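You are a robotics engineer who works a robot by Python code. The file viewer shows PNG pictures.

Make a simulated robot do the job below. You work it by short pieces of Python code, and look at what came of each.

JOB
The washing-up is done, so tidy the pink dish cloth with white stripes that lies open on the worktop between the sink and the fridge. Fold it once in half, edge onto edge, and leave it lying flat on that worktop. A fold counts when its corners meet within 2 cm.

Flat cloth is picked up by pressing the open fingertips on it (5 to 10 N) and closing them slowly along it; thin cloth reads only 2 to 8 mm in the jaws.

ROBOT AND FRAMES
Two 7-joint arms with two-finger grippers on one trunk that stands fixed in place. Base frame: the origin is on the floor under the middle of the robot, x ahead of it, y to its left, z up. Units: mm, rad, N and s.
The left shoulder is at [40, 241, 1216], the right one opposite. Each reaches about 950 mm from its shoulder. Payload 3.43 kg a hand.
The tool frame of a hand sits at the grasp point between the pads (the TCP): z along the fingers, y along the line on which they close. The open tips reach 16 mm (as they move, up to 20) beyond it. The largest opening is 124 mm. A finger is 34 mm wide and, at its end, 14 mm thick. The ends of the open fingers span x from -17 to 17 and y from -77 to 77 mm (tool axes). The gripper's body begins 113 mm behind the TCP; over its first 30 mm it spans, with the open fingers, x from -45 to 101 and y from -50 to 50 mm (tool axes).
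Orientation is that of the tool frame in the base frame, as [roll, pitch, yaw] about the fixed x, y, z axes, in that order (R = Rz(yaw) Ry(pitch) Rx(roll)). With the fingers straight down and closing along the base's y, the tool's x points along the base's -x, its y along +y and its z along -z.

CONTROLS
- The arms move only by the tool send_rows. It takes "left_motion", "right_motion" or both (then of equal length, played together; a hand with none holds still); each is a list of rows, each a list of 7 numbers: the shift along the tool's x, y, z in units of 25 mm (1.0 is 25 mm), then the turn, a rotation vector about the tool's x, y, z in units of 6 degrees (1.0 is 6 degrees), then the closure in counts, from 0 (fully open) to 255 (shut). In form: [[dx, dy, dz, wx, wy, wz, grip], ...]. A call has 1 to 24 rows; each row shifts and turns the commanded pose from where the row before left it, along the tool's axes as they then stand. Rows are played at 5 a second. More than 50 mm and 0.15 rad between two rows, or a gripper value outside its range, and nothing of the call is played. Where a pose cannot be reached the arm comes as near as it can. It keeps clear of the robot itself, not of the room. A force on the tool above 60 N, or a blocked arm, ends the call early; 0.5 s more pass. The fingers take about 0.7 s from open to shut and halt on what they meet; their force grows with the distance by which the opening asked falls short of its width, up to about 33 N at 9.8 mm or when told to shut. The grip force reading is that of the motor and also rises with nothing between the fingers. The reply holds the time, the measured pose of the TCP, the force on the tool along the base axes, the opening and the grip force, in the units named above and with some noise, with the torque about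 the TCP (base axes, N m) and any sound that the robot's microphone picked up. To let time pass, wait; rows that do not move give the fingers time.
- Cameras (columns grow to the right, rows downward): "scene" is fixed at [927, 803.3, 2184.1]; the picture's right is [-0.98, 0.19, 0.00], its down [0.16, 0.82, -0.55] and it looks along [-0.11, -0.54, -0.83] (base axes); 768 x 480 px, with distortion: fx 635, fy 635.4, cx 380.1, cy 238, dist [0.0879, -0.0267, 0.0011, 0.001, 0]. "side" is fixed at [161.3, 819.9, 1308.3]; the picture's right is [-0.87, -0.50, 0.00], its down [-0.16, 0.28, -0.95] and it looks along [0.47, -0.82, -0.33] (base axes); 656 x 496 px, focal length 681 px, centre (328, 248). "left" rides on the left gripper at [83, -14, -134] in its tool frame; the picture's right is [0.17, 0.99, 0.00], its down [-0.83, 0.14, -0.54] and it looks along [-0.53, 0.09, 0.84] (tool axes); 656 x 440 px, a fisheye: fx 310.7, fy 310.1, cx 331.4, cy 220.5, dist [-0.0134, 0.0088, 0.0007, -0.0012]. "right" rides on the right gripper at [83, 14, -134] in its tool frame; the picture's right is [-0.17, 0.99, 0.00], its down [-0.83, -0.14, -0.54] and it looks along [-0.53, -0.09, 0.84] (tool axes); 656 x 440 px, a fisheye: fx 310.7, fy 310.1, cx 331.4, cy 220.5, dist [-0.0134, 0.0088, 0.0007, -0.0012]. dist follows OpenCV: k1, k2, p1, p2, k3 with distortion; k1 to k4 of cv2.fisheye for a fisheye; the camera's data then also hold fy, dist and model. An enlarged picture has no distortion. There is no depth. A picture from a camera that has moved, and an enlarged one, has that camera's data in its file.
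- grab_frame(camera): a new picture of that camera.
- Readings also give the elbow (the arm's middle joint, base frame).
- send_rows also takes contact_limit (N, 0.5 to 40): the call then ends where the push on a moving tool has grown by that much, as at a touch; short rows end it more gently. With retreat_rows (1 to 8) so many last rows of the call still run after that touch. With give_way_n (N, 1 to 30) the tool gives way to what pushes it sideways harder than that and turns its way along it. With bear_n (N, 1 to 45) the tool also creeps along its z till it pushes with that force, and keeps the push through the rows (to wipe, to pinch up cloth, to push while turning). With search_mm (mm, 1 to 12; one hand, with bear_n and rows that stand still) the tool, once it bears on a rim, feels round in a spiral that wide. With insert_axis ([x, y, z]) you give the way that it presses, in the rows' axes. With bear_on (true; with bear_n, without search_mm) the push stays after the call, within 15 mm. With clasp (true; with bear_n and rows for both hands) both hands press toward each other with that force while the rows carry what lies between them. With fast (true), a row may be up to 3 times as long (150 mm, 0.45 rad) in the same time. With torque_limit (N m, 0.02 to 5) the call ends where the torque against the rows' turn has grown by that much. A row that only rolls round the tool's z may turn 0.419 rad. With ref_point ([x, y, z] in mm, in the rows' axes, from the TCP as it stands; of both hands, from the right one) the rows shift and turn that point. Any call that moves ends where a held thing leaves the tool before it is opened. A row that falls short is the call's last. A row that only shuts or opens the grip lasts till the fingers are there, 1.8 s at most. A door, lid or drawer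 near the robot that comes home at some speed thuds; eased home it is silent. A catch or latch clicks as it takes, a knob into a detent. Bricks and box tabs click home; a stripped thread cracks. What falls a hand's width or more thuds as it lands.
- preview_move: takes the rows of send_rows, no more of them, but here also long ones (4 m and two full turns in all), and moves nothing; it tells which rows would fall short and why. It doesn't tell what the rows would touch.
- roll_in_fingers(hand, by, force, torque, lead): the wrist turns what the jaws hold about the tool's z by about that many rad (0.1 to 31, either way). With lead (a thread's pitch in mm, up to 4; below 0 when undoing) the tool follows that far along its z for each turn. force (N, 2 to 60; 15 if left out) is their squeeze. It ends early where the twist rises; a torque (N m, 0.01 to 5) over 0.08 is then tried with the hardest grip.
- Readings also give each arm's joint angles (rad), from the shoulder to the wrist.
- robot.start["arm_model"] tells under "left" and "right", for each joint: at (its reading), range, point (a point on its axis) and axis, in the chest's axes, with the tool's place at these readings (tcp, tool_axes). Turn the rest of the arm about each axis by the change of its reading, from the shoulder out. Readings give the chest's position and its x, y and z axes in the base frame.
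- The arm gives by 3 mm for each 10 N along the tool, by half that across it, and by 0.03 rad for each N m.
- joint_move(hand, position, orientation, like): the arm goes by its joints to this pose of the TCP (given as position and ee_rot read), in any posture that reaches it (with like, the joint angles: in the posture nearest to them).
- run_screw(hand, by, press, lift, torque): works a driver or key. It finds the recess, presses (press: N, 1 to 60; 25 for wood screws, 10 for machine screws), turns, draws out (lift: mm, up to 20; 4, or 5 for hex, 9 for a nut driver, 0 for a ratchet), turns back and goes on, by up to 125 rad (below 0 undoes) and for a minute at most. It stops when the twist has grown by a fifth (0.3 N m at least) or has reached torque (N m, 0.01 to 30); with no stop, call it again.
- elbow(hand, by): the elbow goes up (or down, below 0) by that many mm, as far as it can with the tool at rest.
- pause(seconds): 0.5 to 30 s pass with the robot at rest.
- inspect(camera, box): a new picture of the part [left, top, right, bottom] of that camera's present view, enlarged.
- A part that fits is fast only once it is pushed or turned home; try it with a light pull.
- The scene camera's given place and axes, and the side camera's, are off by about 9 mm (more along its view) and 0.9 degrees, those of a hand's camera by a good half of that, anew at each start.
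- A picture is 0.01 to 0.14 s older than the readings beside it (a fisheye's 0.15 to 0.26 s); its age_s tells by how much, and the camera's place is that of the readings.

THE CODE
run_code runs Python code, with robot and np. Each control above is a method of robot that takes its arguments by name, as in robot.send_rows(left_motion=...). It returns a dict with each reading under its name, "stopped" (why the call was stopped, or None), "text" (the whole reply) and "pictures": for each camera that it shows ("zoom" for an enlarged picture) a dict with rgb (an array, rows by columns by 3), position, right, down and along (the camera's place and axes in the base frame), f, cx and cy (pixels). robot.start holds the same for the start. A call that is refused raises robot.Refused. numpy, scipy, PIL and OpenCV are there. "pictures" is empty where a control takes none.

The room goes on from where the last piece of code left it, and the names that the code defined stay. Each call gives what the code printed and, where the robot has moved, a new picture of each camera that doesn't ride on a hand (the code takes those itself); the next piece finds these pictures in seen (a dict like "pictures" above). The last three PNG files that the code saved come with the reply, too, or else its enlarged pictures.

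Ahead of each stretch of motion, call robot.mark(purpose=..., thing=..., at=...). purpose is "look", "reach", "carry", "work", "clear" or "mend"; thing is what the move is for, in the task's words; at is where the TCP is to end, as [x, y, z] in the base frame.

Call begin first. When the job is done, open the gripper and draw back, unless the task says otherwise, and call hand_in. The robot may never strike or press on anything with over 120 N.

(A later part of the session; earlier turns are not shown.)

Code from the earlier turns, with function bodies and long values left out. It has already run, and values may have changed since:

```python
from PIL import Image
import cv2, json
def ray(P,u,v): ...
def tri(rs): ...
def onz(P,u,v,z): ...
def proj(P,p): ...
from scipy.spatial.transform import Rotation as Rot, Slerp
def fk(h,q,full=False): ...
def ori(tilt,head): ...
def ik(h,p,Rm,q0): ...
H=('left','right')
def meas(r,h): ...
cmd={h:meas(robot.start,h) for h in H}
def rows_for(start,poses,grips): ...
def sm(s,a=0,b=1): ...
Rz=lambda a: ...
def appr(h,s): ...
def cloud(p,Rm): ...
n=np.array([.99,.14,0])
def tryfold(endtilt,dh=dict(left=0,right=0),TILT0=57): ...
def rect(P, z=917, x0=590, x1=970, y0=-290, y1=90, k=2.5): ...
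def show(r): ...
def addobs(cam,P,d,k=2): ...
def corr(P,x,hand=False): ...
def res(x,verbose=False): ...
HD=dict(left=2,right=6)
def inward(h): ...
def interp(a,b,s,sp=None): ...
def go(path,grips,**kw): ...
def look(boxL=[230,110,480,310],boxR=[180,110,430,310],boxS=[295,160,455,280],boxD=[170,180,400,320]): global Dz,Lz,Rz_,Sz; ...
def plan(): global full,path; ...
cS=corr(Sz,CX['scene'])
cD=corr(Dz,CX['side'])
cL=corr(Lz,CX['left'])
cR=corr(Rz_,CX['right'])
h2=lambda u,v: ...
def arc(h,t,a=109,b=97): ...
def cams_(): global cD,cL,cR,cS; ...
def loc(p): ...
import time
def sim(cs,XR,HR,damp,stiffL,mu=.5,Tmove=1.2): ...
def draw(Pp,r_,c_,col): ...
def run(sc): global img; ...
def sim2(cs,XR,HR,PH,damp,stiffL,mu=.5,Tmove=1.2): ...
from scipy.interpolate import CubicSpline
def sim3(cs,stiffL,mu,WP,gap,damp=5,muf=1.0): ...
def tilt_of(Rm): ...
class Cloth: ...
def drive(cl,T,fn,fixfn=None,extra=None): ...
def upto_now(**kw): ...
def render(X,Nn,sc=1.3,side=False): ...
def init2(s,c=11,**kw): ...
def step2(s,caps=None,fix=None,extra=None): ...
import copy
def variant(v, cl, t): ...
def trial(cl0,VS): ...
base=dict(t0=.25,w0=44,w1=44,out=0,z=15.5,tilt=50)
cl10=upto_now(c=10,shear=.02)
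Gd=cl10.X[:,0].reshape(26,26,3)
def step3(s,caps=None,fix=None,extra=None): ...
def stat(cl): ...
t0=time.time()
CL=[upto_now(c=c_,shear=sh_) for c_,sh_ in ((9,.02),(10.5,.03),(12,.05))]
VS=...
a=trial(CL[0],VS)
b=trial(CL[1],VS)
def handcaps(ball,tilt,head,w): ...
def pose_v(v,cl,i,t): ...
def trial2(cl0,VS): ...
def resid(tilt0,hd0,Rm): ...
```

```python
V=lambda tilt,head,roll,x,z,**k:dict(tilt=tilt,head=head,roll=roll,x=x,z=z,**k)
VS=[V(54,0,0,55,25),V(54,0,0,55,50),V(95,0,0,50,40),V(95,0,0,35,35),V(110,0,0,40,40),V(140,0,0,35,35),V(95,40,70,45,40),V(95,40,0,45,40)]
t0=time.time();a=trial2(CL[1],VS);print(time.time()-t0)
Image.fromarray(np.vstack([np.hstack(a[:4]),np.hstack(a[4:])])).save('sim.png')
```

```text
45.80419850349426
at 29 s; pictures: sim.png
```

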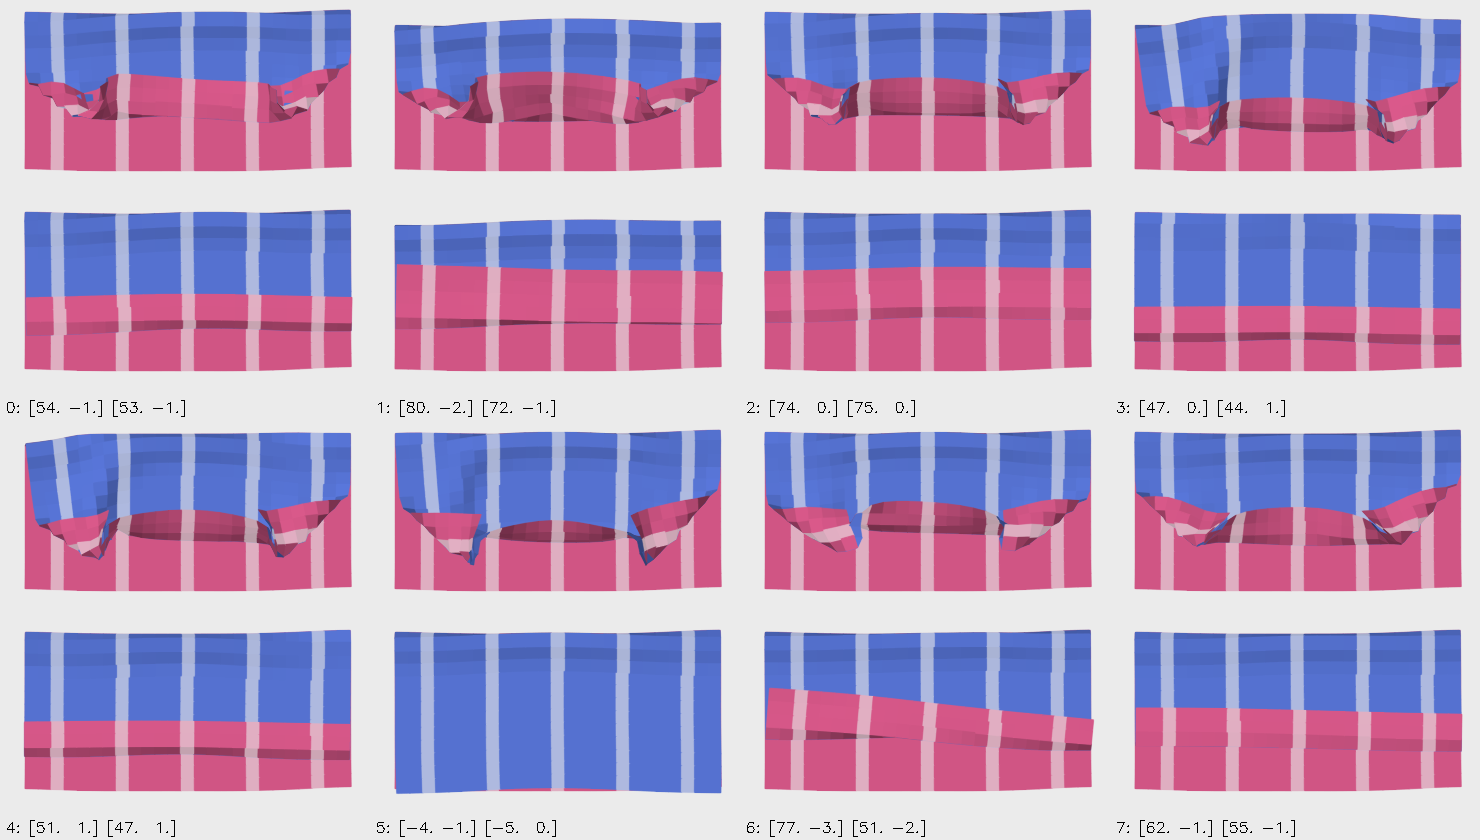

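```python
def trial3(cl0,VS,show_pre=True):
    cl=copy.copy(cl0);cl.X=np.repeat(cl0.X,len(VS),1);cl.V=0*cl.X
    R0=[ori(57,cl.hd[0]),ori(51,cl.hd[1])]
    def fx(t):
        return cl.ids,np.stack([np.concatenate([(lambda b,Rm:b+cl.off[i]@(Rm@R0[i].T).T)(*pose_v(v,cl,i,t)) for i in(0,1)]) for v in VS],1)
    drive(cl,1.1,lambda t:[[(*pose_v(v,cl,i,t),0,3) for i in(0,1)] for v in VS],fx)
    pre_=cl.X.copy()
    def rl(v,i,t):
        b,Rm=pose_v(v,cl,i,1);s=sm(t,v.get('t0',.15),.9)
        w=3+(v['w0']-3)*sm(t,0,.2)+(v['w1']-v['w0'])*sm(s,v.get('ws',0),1)
        b=b+[(v.get('xe',-35)-b[0])*s,(1,-1)[i]*((w-3)/2+v.get('o2',0)*s),(v['z2']-b[2])*sm(t,0,.25)+v.get('arc',0)*np.sin(np.pi*s)+25*sm(t,.8,1)]
        return (b,Rm,0,w)
    drive(cl,1.8,lambda t:[[rl(v,i,t) for i in(0,1)] for v in VS])
    ims=[]
    for k,v in enumerate(VS):
        im=np.vstack([render(pre_[:,k],cl.N)[10:200],render(cl.X[:,k],cl.N)]);Gd=cl.X[:,k].reshape(cl.N,cl.N,3)
        print(k,v,'fold',pre_[:,k].reshape(cl.N,cl.N,3)[:18,[0,12,25],0].max(0).round(),(Gd[-1,0]-Gd[0,0])[:2].round(),(Gd[-1,-1]-Gd[0,-1])[:2].round(),Gd[0,0].round())
        cv2.putText(im,'%d: %s %s'%(k,(Gd[-1,0]-Gd[0,0])[:2].round(),(Gd[-1,-1]-Gd[0,-1])[:2].round()),(5,412),0,.5,(0,0,0));ims.append(im)
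    return ims
VS=[V(52,0,0,50,18,w0=20,w1=60,z2=15.5),V(52,0,0,40,18,w0=20,w1=60,z2=15.5),V(52,0,0,30,18,w0=20,w1=60,z2=15.5),V(52,0,0,40,18,w0=44,w1=44,z2=15.5),
    V(52,0,0,40,18,w0=20,w1=60,z2=14),V(52,0,0,45,18,w0=4,w1=4,z2=18),V(52,0,0,45,18,w0=6,w1=6,z2=16,o2=15),V(52,0,0,45,18,w0=9,w1=9,z2=16,o2=30)]
t0=time.time();a=trial3(CL[1],VS);print(time.time()-t0)
Image.fromarray(np.vstack([np.hstack(a[:4]),np.hstack(a[4:])])).save('sim.png')
```

```text
0 {'tilt': 52, 'head': 0, 'roll': 0, 'x': 50, 'z': 18, 'w0': 20, 'w1': 60, 'z2': 15.5} fold [121. 120. 123.] [-9. -3.] [-4. -1.] [2. 0. 0.]
1 {'tilt': 52, 'head': 0, 'roll': 0, 'x': 40, 'z': 18, 'w0': 20, 'w1': 60, 'z2': 15.5} fold [117. 120. 119.] [47. -0.] [47. -0.] [2. 0. 0.]
2 {'tilt': 52, 'head': 0, 'roll': 0, 'x': 30, 'z': 18, 'w0': 20, 'w1': 60, 'z2': 15.5} fold [111. 117. 113.] [38.  0.] [36.  0.] [1. 0. 0.]
3 {'tilt': 52, 'head': 0, 'roll': 0, 'x': 40, 'z': 18, 'w0': 44, 'w1': 44, 'z2': 15.5} fold [117. 120. 119.] [48. -0.] [47.  0.] [2. 0. 0.]
4 {'tilt': 52, 'head': 0, 'roll': 0, 'x': 40, 'z': 18, 'w0': 20, 'w1': 60, 'z2': 14} fold [117. 120. 119.] [47. -0.] [47.  0.] [2. 0. 0.]
5 {'tilt': 52, 'head': 0, 'roll': 0, 'x': 45, 'z': 18, 'w0': 4, 'w1': 4, 'z2': 18} fold [120. 120. 123.] [-8. -2.] [-6. -0.] [2. 0. 0.]
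6 {'tilt': 52, 'head': 0, 'roll': 0, 'x': 45, 'z': 18, 'w0': 6, 'w1': 6, 'z2': 16, 'o2': 15} fold [120. 120. 123.] [-8. -2.] [-6. -0.] [2. 0. 0.]
7 {'tilt': 52, 'head': 0, 'roll': 0, 'x': 45, 'z': 18, 'w0': 9, 'w1': 9, 'z2': 16, 'o2': 30} fold [120. 120. 123.] [46. -1.] [45. -0.] [2. 0. 0.]
52.05093955993652
at 29 s; pictures: sim.png
```

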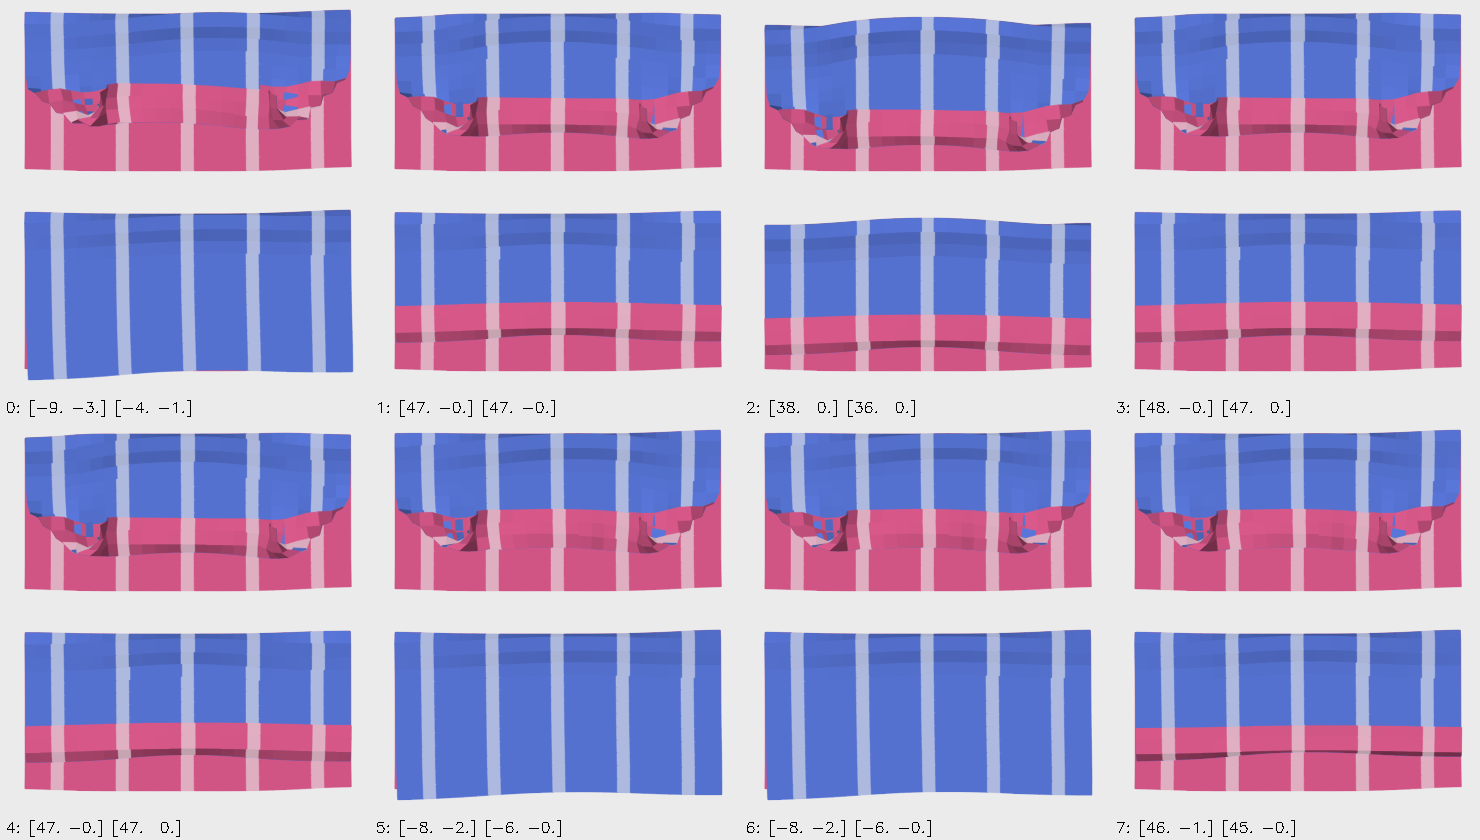

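```python
VS=[V(52,0,0,48,18,w0=w,w1=w,z2=z2,arc=arc,o2=o2) for w,z2,arc,o2 in ((2,18,0,0),(4,16,0,0),(4,22,0,0),(4,18,15,0),(7,16,0,0),(7,20,0,0),(10,16,0,0),(4,18,0,25))]
t0=time.time()
import io,contextlib
for nme,cl in (('c10.5',CL[1]),('c12',CL[2]),('c9',CL[0])):
    b=io.StringIO()
    with contextlib.redirect_stdout(b): a=trial3(cl,VS)
    print(nme);[print('  ',l[l.index("'w0'"):]) for l in b.getvalue().splitlines()]
print(time.time()-t0)
```

```text
c10.5
   'w0': 2, 'w1': 2, 'z2': 18, 'arc': 0, 'o2': 0} fold [121. 120. 123.] [ 42. -41.] [43. 45.] [2. 0. 0.]
   'w0': 4, 'w1': 4, 'z2': 16, 'arc': 0, 'o2': 0} fold [121. 120. 123.] [ 42. -46.] [44. 44.] [2. 0. 0.]
   'w0': 4, 'w1': 4, 'z2': 22, 'arc': 0, 'o2': 0} fold [121. 120. 123.] [46.  0.] [60.  1.] [2. 0. 0.]
   'w0': 4, 'w1': 4, 'z2': 18, 'arc': 15, 'o2': 0} fold [121. 120. 123.] [-8. -1.] [-5.  1.] [2. 0. 0.]
   'w0': 7, 'w1': 7, 'z2': 16, 'arc': 0, 'o2': 0} fold [121. 120. 123.] [ 8. -9.] [-5. -0.] [2. 0. 0.]
   'w0': 7, 'w1': 7, 'z2': 20, 'arc': 0, 'o2': 0} fold [121. 120. 123.] [-8. -2.] [-5. -1.] [2. 0. 0.]
   'w0': 10, 'w1': 10, 'z2': 16, 'arc': 0, 'o2': 0} fold [121. 120. 123.] [-8. -2.] [-5. -1.] [2. 0. 0.]
   'w0': 4, 'w1': 4, 'z2': 18, 'arc': 0, 'o2': 25} fold [121. 120. 123.] [-8. -2.] [-5. -0.] [2. 0. 0.]
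c12
   'w0': 2, 'w1': 2, 'z2': 18, 'arc': 0, 'o2': 0} fold [114. 119. 121.] [-13.  -2.] [-9.  0.] [1. 0. 0.]
   'w0': 4, 'w1': 4, 'z2': 16, 'arc': 0, 'o2': 0} fold [114. 119. 121.] [-14.  -2.] [-9. -1.] [1. 0. 0.]
   'w0': 4, 'w1': 4, 'z2': 22, 'arc': 0, 'o2': 0} fold [114. 119. 121.] [ 67. -44.] [-9.  0.] [1. 0. 0.]
   'w0': 4, 'w1': 4, 'z2': 18, 'arc': 15, 'o2': 0} fold [114. 119. 121.] [-13.  -2.] [-9. -0.] [1. 0. 0.]
   'w0': 7, 'w1': 7, 'z2': 16, 'arc': 0, 'o2': 0} fold [114. 119. 121.] [-13.  -2.] [-9. -0.] [1. 0. 0.]
   'w0': 7, 'w1': 7, 'z2': 20, 'arc': 0, 'o2': 0} fold [114. 119. 121.] [-13.  -2.] [-8. -1.] [1. 0. 0.]
   'w0': 10, 'w1': 10, 'z2': 16, 'arc': 0, 'o2': 0} fold [114. 119. 121.] [-14.  -2.] [-8. -1.] [1. 0. 0.]
   'w0': 4, 'w1': 4, 'z2': 18, 'arc': 0, 'o2': 25} fold [114. 119. 121.] [-13.  -2.] [-9.  0.] [1. 0. 0.]
c9
   'w0': 2, 'w1': 2, 'z2': 18, 'arc': 0, 'o2': 0} fold [121. 120. 123.] [48. -2.] [47. -1.] [2. 0. 0.]
   'w0': 4, 'w1': 4, 'z2': 16, 'arc': 0, 'o2': 0} fold [121. 120. 123.] [49. -2.] [47. -2.] [2. 0. 0.]
   'w0': 4, 'w1': 4, 'z2': 22, 'arc': 0, 'o2': 0} fold [121. 120. 123.] [ 84. -41.] [52. -3.] [2. 0. 0.]
   'w0': 4, 'w1': 4, 'z2': 18, 'arc': 15, 'o2': 0} fold [121. 120. 123.] [48. -1.] [48. -1.] [2. 0. 0.]
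   'w0': 7, 'w1': 7, 'z2': 16, 'arc': 0, 'o2': 0} fold [121. 120. 123.] [47. -1.] [48. -1.] [2. 0. 0.]
   'w0': 7, 'w1': 7, 'z2': 20, 'arc': 0, 'o2': 0} fold [121. 120. 123.] [48. -1.] [49. -0.] [2. 0. 0.]
   'w0': 10, 'w1': 10, 'z2': 16, 'arc': 0, 'o2': 0} fold [121. 120. 123.] [48. -1.] [48. -1.] [2. 0. 0.]
   'w0': 4, 'w1': 4, 'z2': 18, 'arc': 0, 'o2': 25} fold [121. 120. 123.] [49. -1.] [48. -1.] [2. 0. 0.]
156.12219715118408
at 29 s; pictures: none, as the robot has not moved
```

```python
N=7;D_=dict(left=(-24,-3.0),right=(-31,0.5));ET=dict(left=55,right=50)
path={h:[(cmd[h][0]+n*D_[h][0]*sm(i/N)+[0,0,D_[h][1]*sm(i/N)],ori(tilt_of(cmd[h][1])+(ET[h]-tilt_of(cmd[h][1]))*sm(i/N),HD[h])) for i in range(1,N+1)] for h in H}
rw={h:rows_for(cmd[h],path[h],[255]*N) for h in H}
t_=robot.preview_move(left_motion=rw['left'],right_motion=rw['right'])['text'];print(t_)
def look2(): look(boxL=[150,90,520,420],boxR=[140,90,510,420],boxS=[340,155,475,265],boxD=[235,200,400,315]);cams_()
if 'every row is in reach' in t_:
    robot.mark(purpose='work',thing='pink dish cloth with white stripes',at=[float(v) for v in path['right'][-1][0]])
    r=go(path,[255]*N);look2()
    for h in H:
        p,Rm=meas(r,h);print(h,'grip',loc(p+Rm@[-12,0,12]))
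```

```text
every row is in reach
t 33.7 stopped None
left [699.1 -57.7 944.1] err [ 1.37 -0.77  0.85] [ 0.15 -0.12  0.01] F [0.2, 0.0, 0.3] T [-0.01, 0.0, -0.04] w 1.9 32.9 q [1.681, 0.035, -2.1, 1.471, -2.857, 1.316, 1.522]
right [ 715.2 -180.9  946. ] err [-1.16  0.73 -0.55] [-0.04 -0.2   0.06] F [0.1, -0.7, -0.4] T [0.02, 0.01, -0.02] w 2.9 32.9 q [1.391, 0.731, -1.635, 1.726, -2.868, 1.134, 0.932]
left grip [ 52.47 -64.04  17.39]
right grip [  49.75 -187.91   19.1 ]
at 34 s; pictures: scene, side, a.png, b.png, c.png
```

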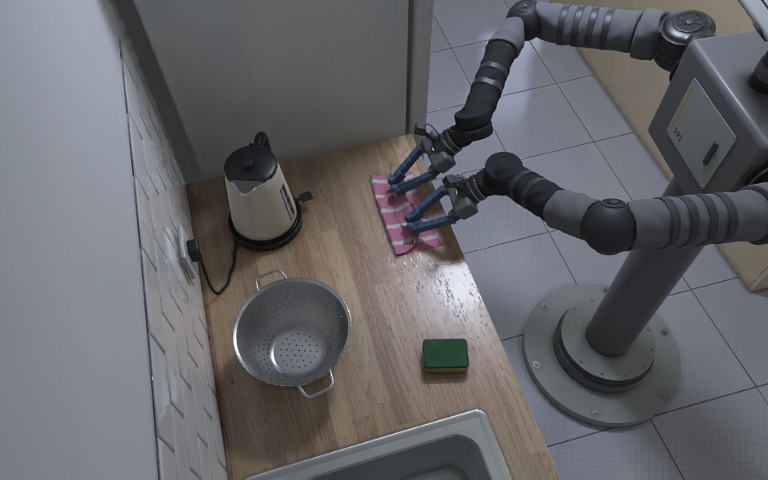

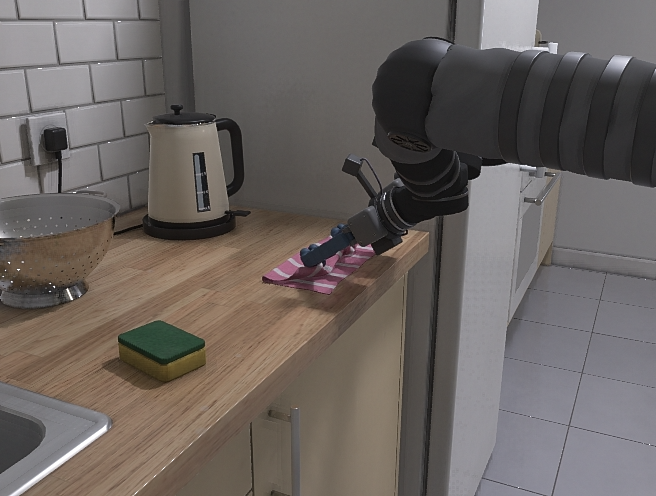

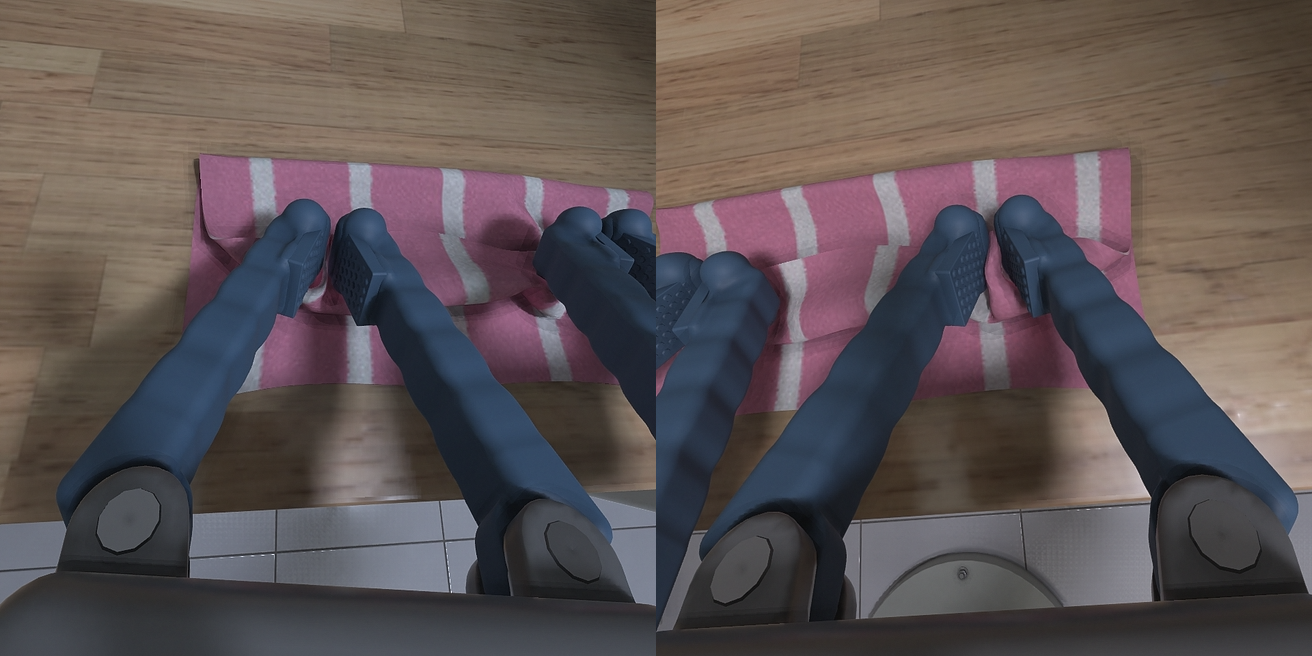

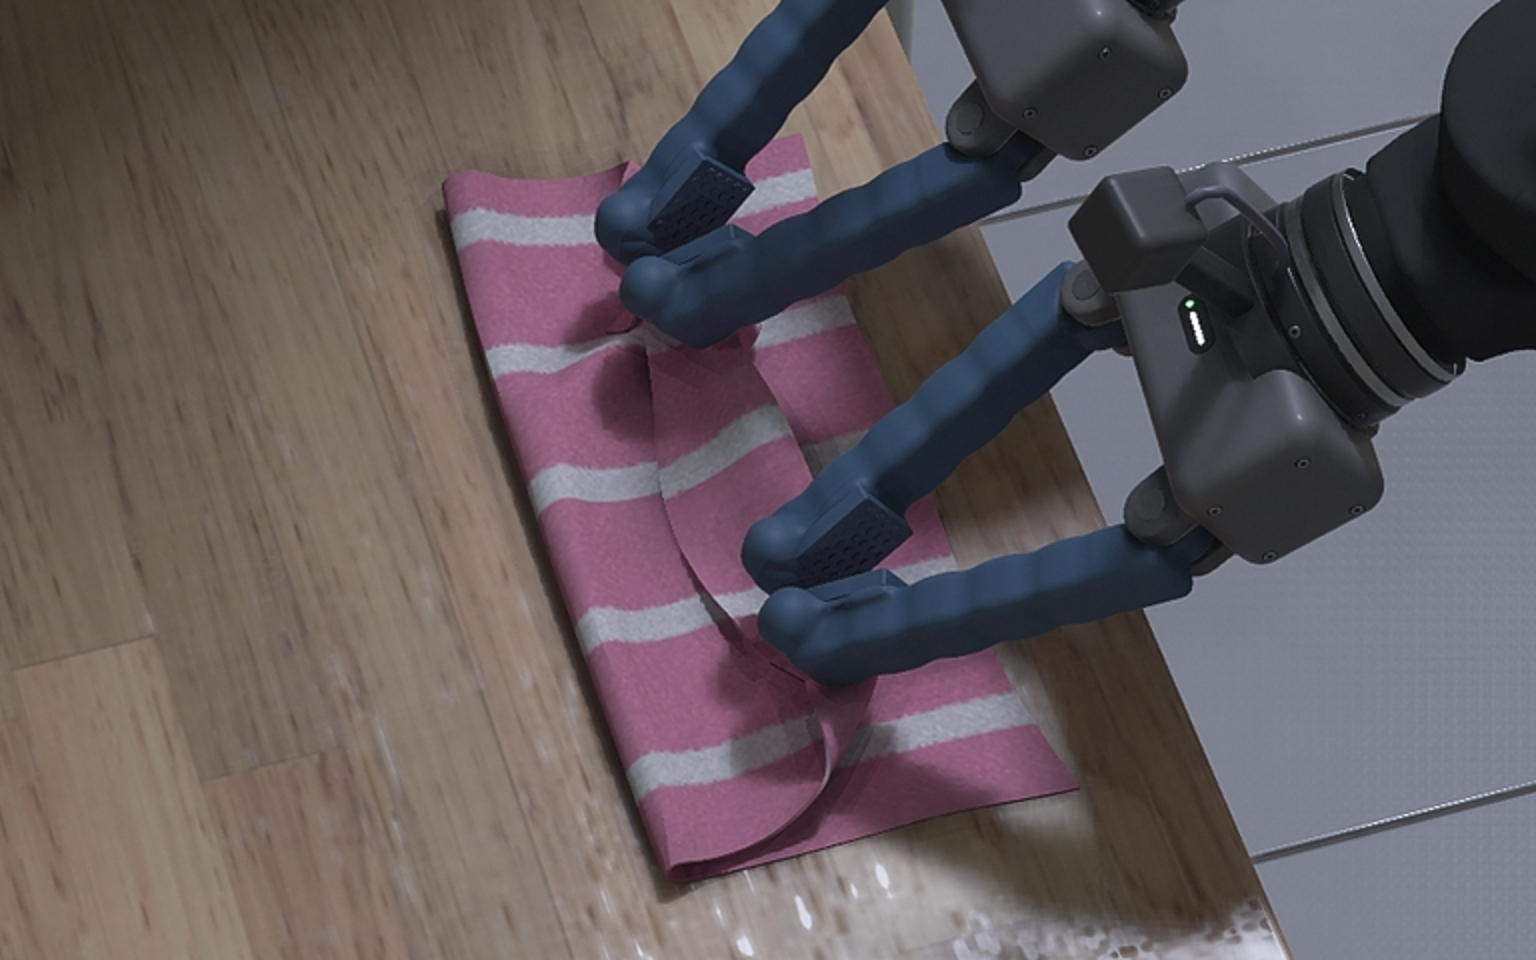

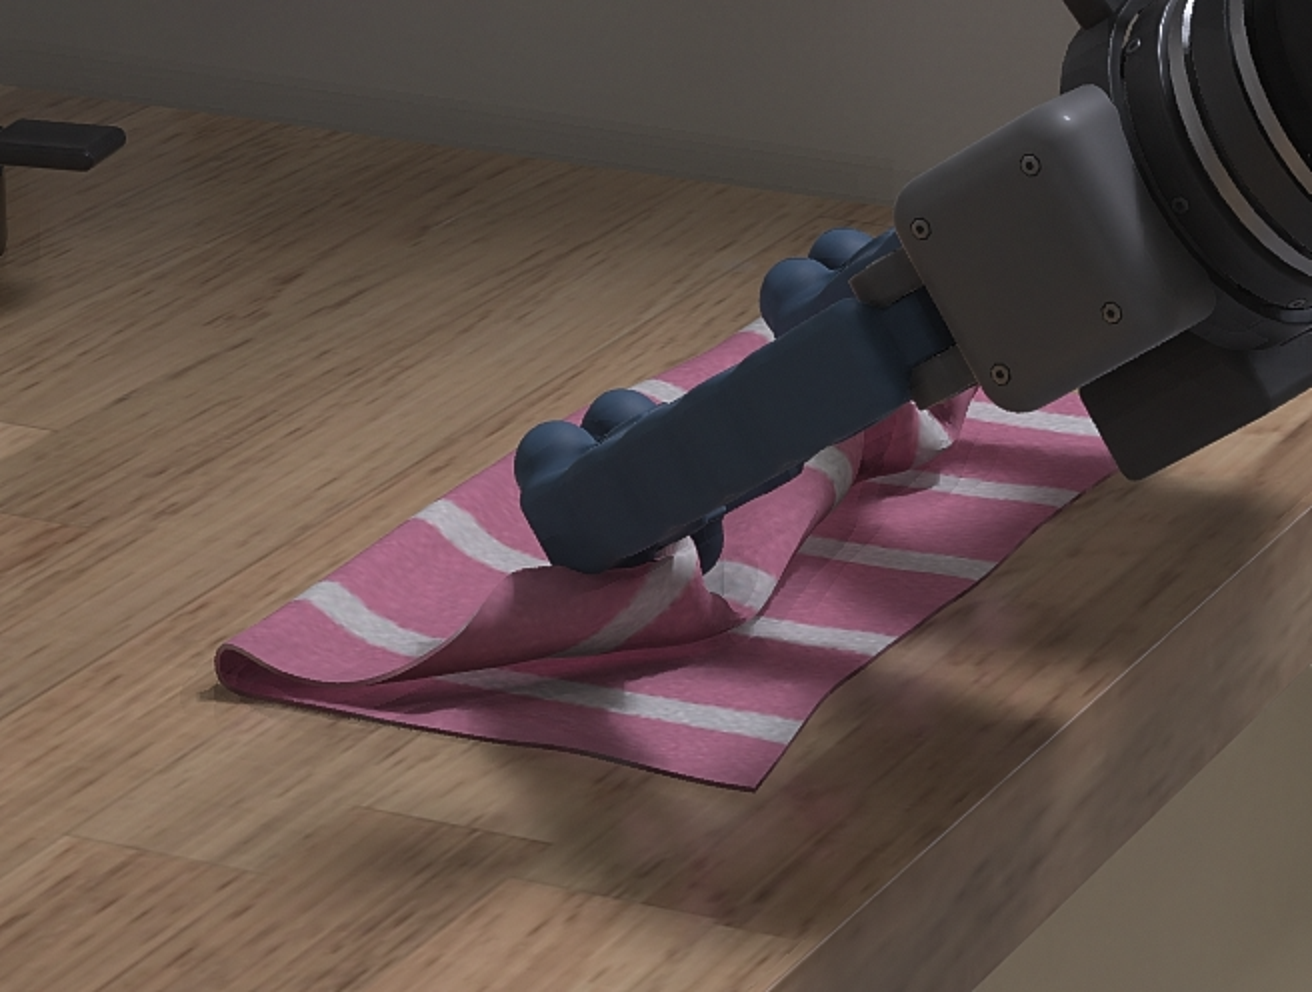

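```python
C2=tri([ray(cS,*h2(1079,789)),ray(cD,*h2(754,790))]);print('C',loc(C2[0]),C2[1]);B2=onz(cS,*h2(802,134),910);print('B',loc(B2))
fl=tri([ray(cS,*h2(668,870)),ray(cD,*h2(215,660)),ray(cL,199,157)]);print('left loop',fl[1],loc(fl[0]))
fr=tri([ray(cS,*h2(443,184)),ray(cR,1129-656,150)]);print('right loop',fr[1],loc(fr[0]))
for u,v in ((634,780),(581,635),(535,497),(492,363),(455,232)): print(loc(onz(cS,*h2(u,v),917)))
print('right U side',loc(tri([ray(cS,*h2(629,162)),ray(cR,1131-656,250)])[0]))
print('mid edge',loc(tri([ray(cS,*h2(662,483)),ray(cL,452,234),ray(cR,793-656,262)])[0]),'mid U',loc(tri([ray(cS,*h2(783,418)),ray(cL,478,303),ray(cR,792-656,342)])[0]))
a=robot.inspect(camera='scene',box=[360,165,440,215])['pictures']['zoom']
b=robot.inspect(camera='right',box=[270,150,440,290])['pictures']['zoom']
c=robot.inspect(camera='left',box=[220,150,390,290])['pictures']['zoom']
Image.fromarray(a['rgb']).resize((1536,960),Image.BICUBIC).save('a.png');Image.fromarray(np.hstack([c['rgb'],b['rgb']])).save('b.png')
```

```text
C [-0.36  1.23  0.75] [0.0, 0.0]
B [ -10.89 -246.4     0.  ]
left loop [1.6, 1.0, 1.9] [116.62  -6.19   6.29]
right loop [0.8, 0.8] [  97.79 -259.59    4.47]
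[115.98 -38.51   7.  ]
[113.73 -89.61   7.  ]
[ 110.32 -139.57    7.  ]
[ 106.43 -189.64    7.  ]
[ 101.09 -239.8     7.  ]
right U side [  44.85 -245.94   10.12]
mid edge [  65.88 -112.52   33.01] mid U [  30.77 -115.65   42.09]
at 38 s; pictures: a.png, b.png
```

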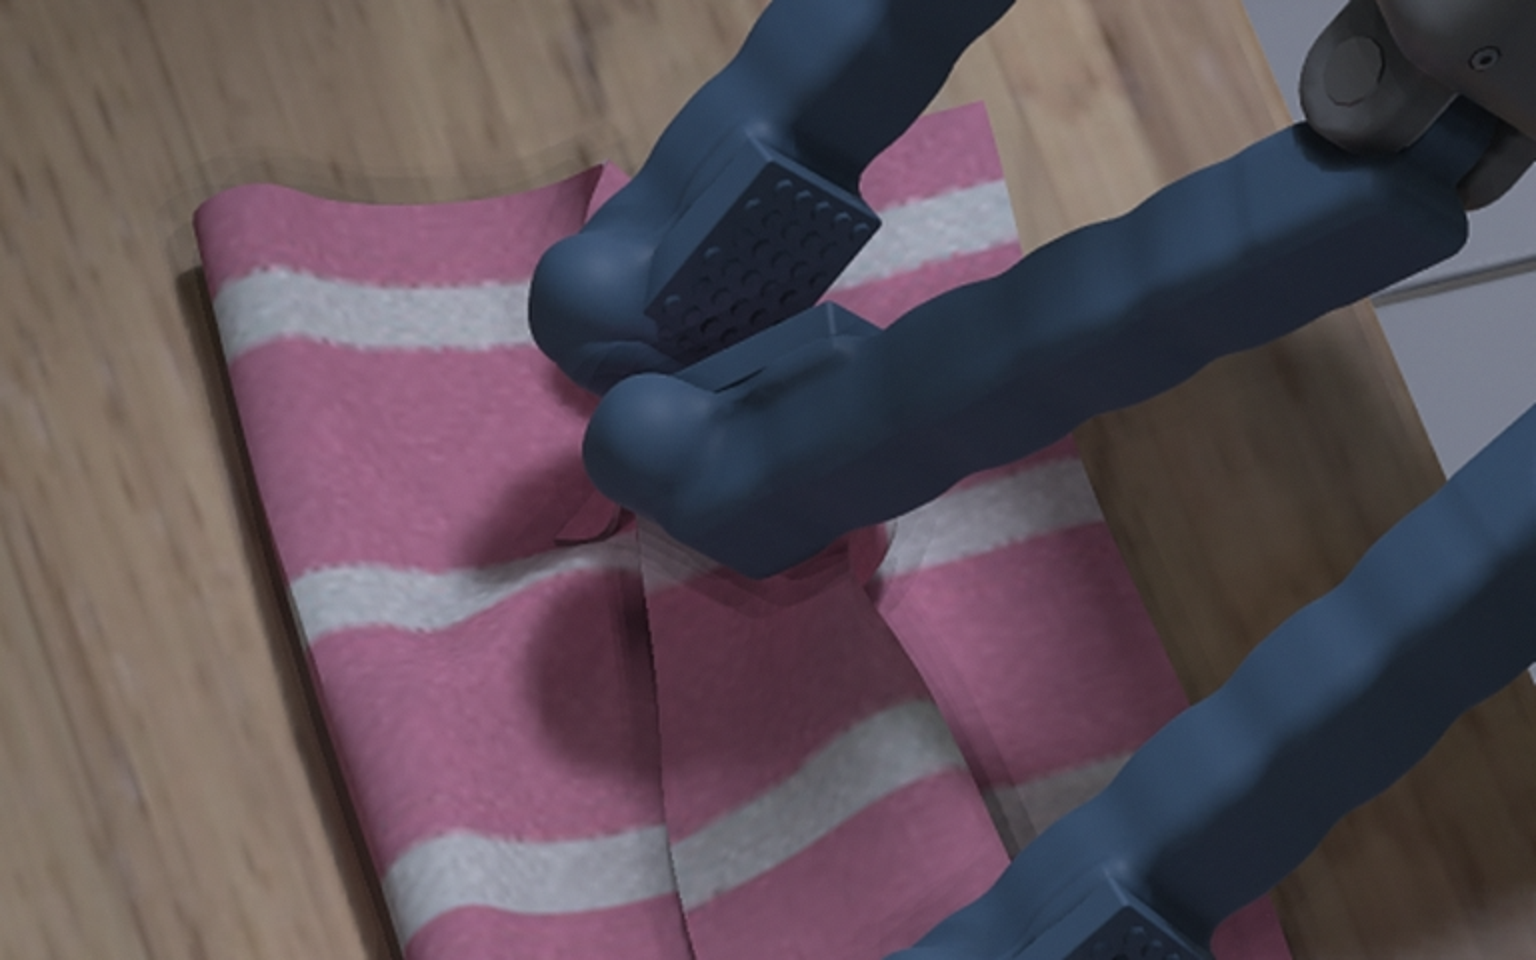

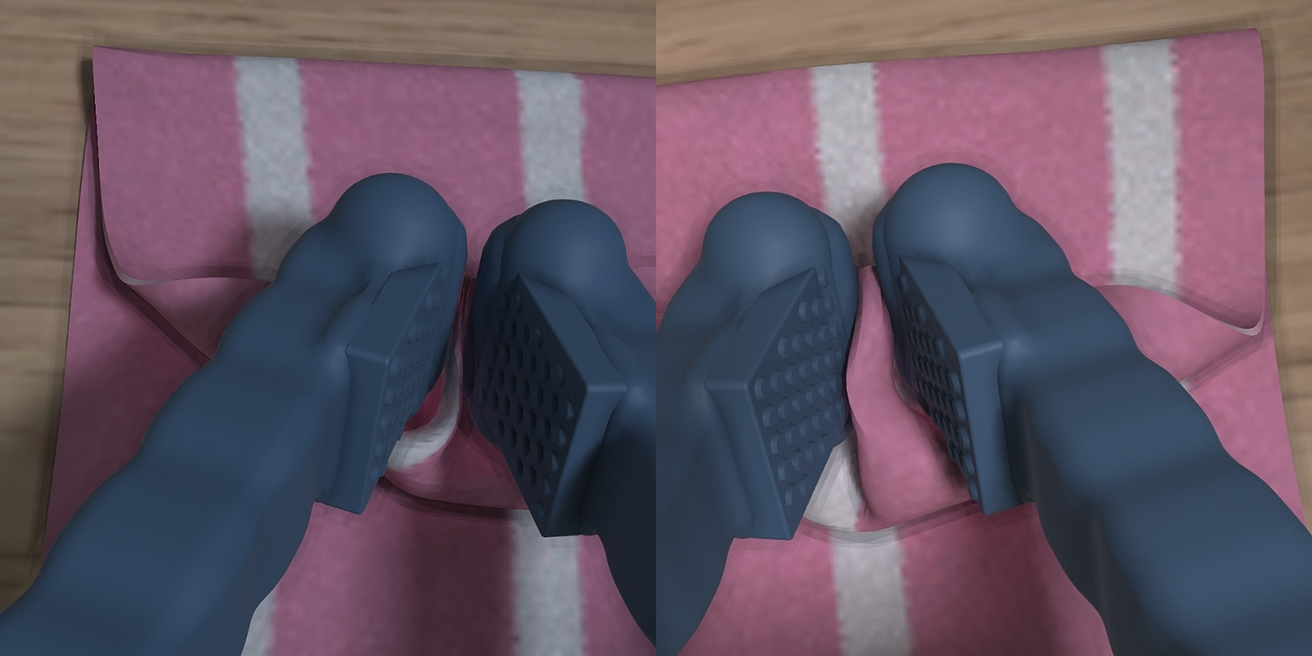

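```python
def held_move(cl,T,fn,B=1):
    # fn(k,i,t) -> ball of hand i in variant k
    R0=[ori(55,cl.hd[0]),ori(51,cl.hd[1])]
    drive(cl,T,lambda t:[[(fn(k,i,t),R0[i],0,3) for i in(0,1)] for k in range(B)],lambda t:(cl.ids,np.stack([np.concatenate([fn(k,i,t)+cl.off[i] for i in(0,1)]) for k in range(B)],1)))
def st(cl,k=0):
    Gd=cl.X[:,k].reshape(cl.N,cl.N,3);b=Gd[0,[0,12,25],0]
    return 'fold %s slid %s U %s'%((Gd[:18,[0,12,25],0].max(0)-b).round(),b.round(),Gd[16:,[0,12,25],0].min(0).round())
M={};t0=time.time()
for key in ((11.5,.1,.35),(12.5,.03,.35),(12.5,.1,.35),(14,.05,.35),(14,.1,.5),(11.5,.2,.25)):
    cl=upto_now(c=key[0],shear=key[1],mu=key[2]);s2_=st(cl)
    b0=[b.copy() for b in cl.ball];tg=[np.array([52.5,b0[0][1],17.5]),np.array([50.,b0[1][1],18.5])]
    held_move(cl,.9,lambda k,i,t:b0[i]+(tg[i]-b0[i])*sm(t));cl.ball=tg;M[key]=cl
    print(key,s2_,'|',st(cl))
print(time.time()-t0)
```

```text
(11.5, 0.1, 0.35) fold [118. 119. 120.] slid [3. 3. 4.] U [63. 47. 70.] | fold [107. 109. 109.] slid [3. 3. 4.] U [42. 25. 47.]
(12.5, 0.03, 0.35) fold [128. 130. 129.] slid [2. 0. 4.] U [80. 59. 84.] | fold [117. 120. 117.] slid [2. 0. 4.] U [60. 37. 61.]
(12.5, 0.1, 0.35) fold [118. 119. 119.] slid [3. 3. 4.] U [64. 47. 69.] | fold [110. 110. 110.] slid [3. 3. 4.] U [51. 28. 51.]
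(14, 0.05, 0.35) fold [126. 128. 126.] slid [2. 1. 3.] U [78. 58. 82.] | fold [114. 115. 110.] slid [2. 1. 3.] U [57. 31. 51.]
(14, 0.1, 0.5) fold [122. 125. 125.] slid [1. 0. 3.] U [74. 56. 82.] | fold [114. 114. 110.] slid [1. 0. 3.] U [57. 30. 50.]
(11.5, 0.2, 0.25) fold [109. 109. 109.] slid [5. 6. 7.] U [50. 38. 56.] | fold [103. 100. 100.] slid [5. 6. 7.] U [42. 18. 33.]
137.89828181266785
at 38 s; pictures: none, as the robot has not moved
```

```python
def trial4(cl0,VS,T=1.5):
    cl=copy.copy(cl0);B=len(VS);cl.X=np.repeat(cl0.X,B,1);cl.V=0*cl.X
    sp=[[CubicSpline([0,.5,1],np.array([cl.ball[i]]+[[p[0],cl.ball[i][1]+(p[2] if len(p)>2 else 0),p[1]] for p in v['wp'][i]])) for i in(0,1)] for v in VS]
    held_move(cl,T,lambda k,i,t:sp[k][i](sm(t)),B)
    pre_=[st(cl,k) for k in range(B)]
    def rl(k,i,t):
        v=VS[k];b=sp[k][i](1.);s=sm(t,.15,.92)
        w=3+(v['w']-3)*sm(t,0,.15)
        b=b+[(-35-b[0])*s,(1,-1)[i]*(v.get('o2',10)*s),(v.get('z2',17)-b[2])*sm(t,0,.4)+v.get('arc',0)*np.sin(np.pi*s)+25*sm(t,.85,1)]
        return (b,ori(50,cl.hd[i]),0,w)
    drive(cl,1.9,lambda t:[[rl(k,i,t) for i in(0,1)] for k in range(B)])
    ims=[]
    for k,v in enumerate(VS):
        Gd=cl.X[:,k].reshape(cl.N,cl.N,3);im=render(cl.X[:,k],cl.N)
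        print(k,pre_[k],'->',(Gd[-1,0]-Gd[0,0])[:2].round(),(Gd[-1,-1]-Gd[0,-1])[:2].round());ims.append(im)
    return ims
W_=lambda a,b,**k:dict(dict(wp=(a,b),w=8),**k)
VS=[W_([(52,17.5),(52,17.5)],[(50,18.5),(50,18.5)]),
    W_([(60,18),(68,18)],[(62,18),(75,18)]),
    W_([(75,35),(65,18)],[(85,45),(72,18)]),
    W_([(90,42),(70,18)],[(100,50),(78,18)]),
    W_([(105,48),(78,18)],[(115,50),(85,18)]),
    W_([(70,45),(80,18)],[(75,55),(88,18)]),
    W_([(55,20),(55,18)],[(100,48),(76,18)]),
    W_([(90,42),(70,18)],[(100,50),(78,18)],w=5,arc=12)]
t0=time.time();a=trial4(M[(12.5,.1,.35)],VS);b=trial4(M[(14,.1,.5)],VS);print(time.time()-t0)
Image.fromarray(np.vstack([np.hstack(a[:4]),np.hstack(a[4:]),np.hstack(b[:4]),np.hstack(b[4:])])).save('sim.png')
```

```text
0 fold [110. 110. 110.] slid [3. 3. 4.] U [51. 28. 52.] -> [65. -0.] [61.  0.]
1 fold [110. 110. 110.] slid [3. 3. 4.] U [53. 37. 55.] -> [44. -4.] [79. -1.]
2 fold [110. 110. 111.] slid [3. 3. 4.] U [49. 35. 59.] -> [62. -0.] [80.  1.]
3 fold [110. 111. 115.] slid [3. 3. 4.] U [51. 40. 64.] -> [72.  0.] [80.  1.]
4 fold [110. 112. 115.] slid [3. 3. 4.] U [53. 46. 65.] -> [-24.  -4.] [28. 63.]
5 fold [109. 110. 110.] slid [3. 3. 4.] U [48. 40. 61.] -> [48. -0.] [83.  3.]
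6 fold [103. 110. 117.] slid [3. 3. 4.] U [33. 33. 68.] -> [13. -1.] [104.  18.]
7 fold [110. 111. 115.] slid [3. 3. 4.] U [51. 40. 64.] -> [74.  0.] [92.  2.]
0 fold [114. 114. 110.] slid [1. 0. 3.] U [57. 30. 50.] -> [-13.   2.] [-18.   3.]
1 fold [113. 114. 110.] slid [1. 0. 3.] U [58. 39. 55.] -> [80.  2.] [87.  3.]
2 fold [110. 114. 115.] slid [1. 0. 3.] U [53. 37. 61.] -> [-18.  -4.] [-12.  -3.]
3 fold [111. 115. 116.] slid [1. 0. 3.] U [55. 40. 65.] -> [37.  3.] [101.  12.]
4 fold [113. 115. 117.] slid [1. 0. 3.] U [58. 47. 66.] -> [-16.  -3.] [-11.  -2.]
5 fold [107. 109. 109.] slid [1. 0. 3.] U [48. 40. 59.] -> [-30.  -4.] [-24.  -3.]
6 fold [109. 115. 119.] slid [1. 0. 3.] U [40. 39. 74.] -> [-24. -12.] [ -5. -10.]
7 fold [111. 115. 116.] slid [1. 0. 3.] U [55. 40. 65.] -> [80.  1.] [95.  2.]
153.04981136322021
at 38 s; pictures: sim.png
```

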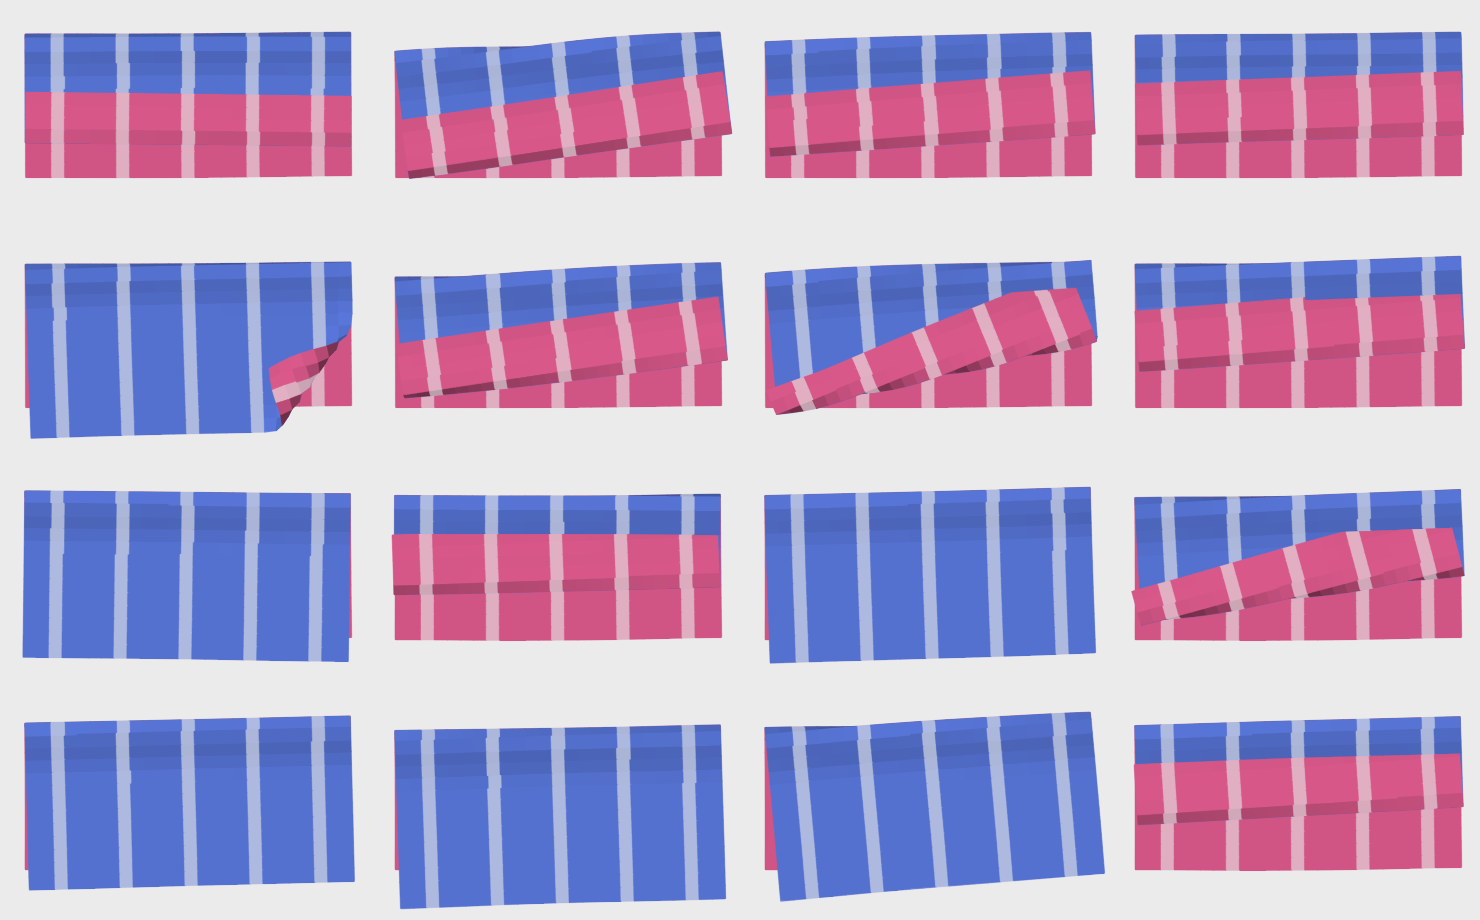

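```python
def ratchet(cl0,w=5,dx=3,dz=-2,t1=(8,0)):
    cl=copy.copy(cl0);cl.X=cl0.X.copy();cl.V=0*cl.X;t0_=(55,51)
    bb=lambda i,t:cl.ball[i]+np.array([dx,0,dz])*sm(t,.2,.8)
    drive(cl,1.5,lambda t:[[(bb(i,t),t0_[i]+(t1[i]-t0_[i])*sm(t,.2,.8),cl.hd[i],3+(w-3)*sm(t,0,.15)-(w-1)*sm(t,.82,.97)) for i in(0,1)]])
    cl.ball=[bb(0,1),bb(1,1)];X=cl.X[:,0]
    held=[np.nonzero((X[:,0]>b[0]-5)&(X[:,0]<b[0]+26)&(abs(X[:,1]-b[1])<4.5)&(X[:,2]>b[2]-7)&(cl.U>200))[0] for b in cl.ball]
    cl.ids=np.concatenate(held);cl.off=[X[hh]-b for hh,b in zip(held,cl.ball)];cl.t1=t1
    print('held',[[(int(cl.U[j]),int(cl.W[j])) for j in hh] for hh in held]);return cl
def trial5(cl0,VS):
    cl=copy.copy(cl0);B=len(VS);cl.X=np.repeat(cl0.X,B,1);cl.V=0*cl.X
    R0=[ori(cl.t1[i],cl.hd[i]) for i in(0,1)]
    sp=[[CubicSpline([0,.4,.65,1],np.array([cl.ball[i]]+[[p[0],cl.ball[i][1],p[1]] for p in v['wp']])) for i in(0,1)] for v in VS]
    def ps(k,i,t):
        v=VS[k];s=sm(t,.1,.85);return sp[k][i](.5*t+.5*sm(t)),ori(cl.t1[i]+(v['tilt'][i]-cl.t1[i])*s,cl.hd[i]+v['head'][i]*s)
    drive(cl,2.6,lambda t:[[(*ps(k,i,t),0,2) for i in(0,1)] for k in range(B)],lambda t:(cl.ids,np.stack([np.concatenate([(lambda b,Rm:b+cl.off[i]@(Rm@R0[i].T).T)(*ps(k,i,t)) for i in(0,1)]) for k in range(B)],1)))
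    pre_=[st(cl,k) for k in range(B)];P0=cl.X.copy()
    def rl(k,i,t):
        v=VS[k];b,Rm=ps(k,i,1);s=sm(t,.15,1);w=2+(v['w']-2)*sm(t,0,.2)
        return (b+[(-45-b[0])*s,(1,-1)[i]*10*s,v.get('dz',0)*s],Rm,0,w)
    drive(cl,1.4,lambda t:[[rl(k,i,t) for i in(0,1)] for k in range(B)])
    ims=[]
    for k,v in enumerate(VS):
        Gd=cl.X[:,k].reshape(cl.N,cl.N,3);ims.append(np.vstack([render(P0[:,k],cl.N)[10:200],render(cl.X[:,k],cl.N)[10:]]))
        print(k,pre_[k],'->',(Gd[-1,0]-Gd[0,0])[:2].round(),(Gd[-1,-1]-Gd[0,-1])[:2].round())
    return ims
RM={k:ratchet(M[k]) for k in ((12.5,.1,.35),(14,.1,.5))}
A_=dict(tilt=(62,55),head=(0,0));B_=dict(tilt=(85,85),head=(-45,26))
p1=[(120,65),(100,40),(48,20)];p2=[(120,65),(100,45),(45,35)]
VS=[dict(A_,wp=p1,w=30),dict(A_,wp=p1,w=9),dict(B_,wp=p2,w=30),dict(B_,wp=p2,w=9,dz=-8)]
t0=time.time();ims=[trial5(cl,VS) for cl in RM.values()];print(time.time()-t0)
Image.fromarray(np.vstack([np.hstack(a) for a in ims])).save('sim.png')
```

```text
held [[(240, -40), (250, -40)], [(240, -200), (250, -200), (250, -210), (250, -220)]]
held [[(240, -50), (240, -60), (250, -20), (250, -30), (250, -40), (250, -50), (250, -60)], [(240, -210), (250, -200), (250, -210), (250, -220)]]
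0 fold [110. 112. 118.] slid [3. 3. 4.] U [32. 28. 60.] -> [-24. -10.] [-9. -9.]
1 fold [110. 112. 118.] slid [3. 3. 4.] U [32. 28. 60.] -> [27. -2.] [75.  3.]
2 fold [110. 114. 119.] slid [3. 3. 4.] U [47. 45. 76.] -> [76.  3.] [117.   7.]
3 fold [110. 114. 119.] slid [3. 3. 4.] U [47. 45. 76.] -> [77.  3.] [117.   6.]
0 fold [121. 116. 107.] slid [1. 0. 3.] U [69. 51. 49.] -> [105.   8.] [99.  9.]
1 fold [121. 116. 107.] slid [1. 0. 3.] U [69. 51. 49.] -> [0. 8.] [-16.   9.]
2 fold [119. 116. 110.] slid [1. 0. 3.] U [62. 49. 48.] -> [-3.  7.] [-18.   8.]
3 fold [119. 116. 110.] slid [1. 0. 3.] U [62. 49. 48.] -> [-3.  8.] [-19.   8.]
83.0314269065857
at 38 s; pictures: sim.png
```

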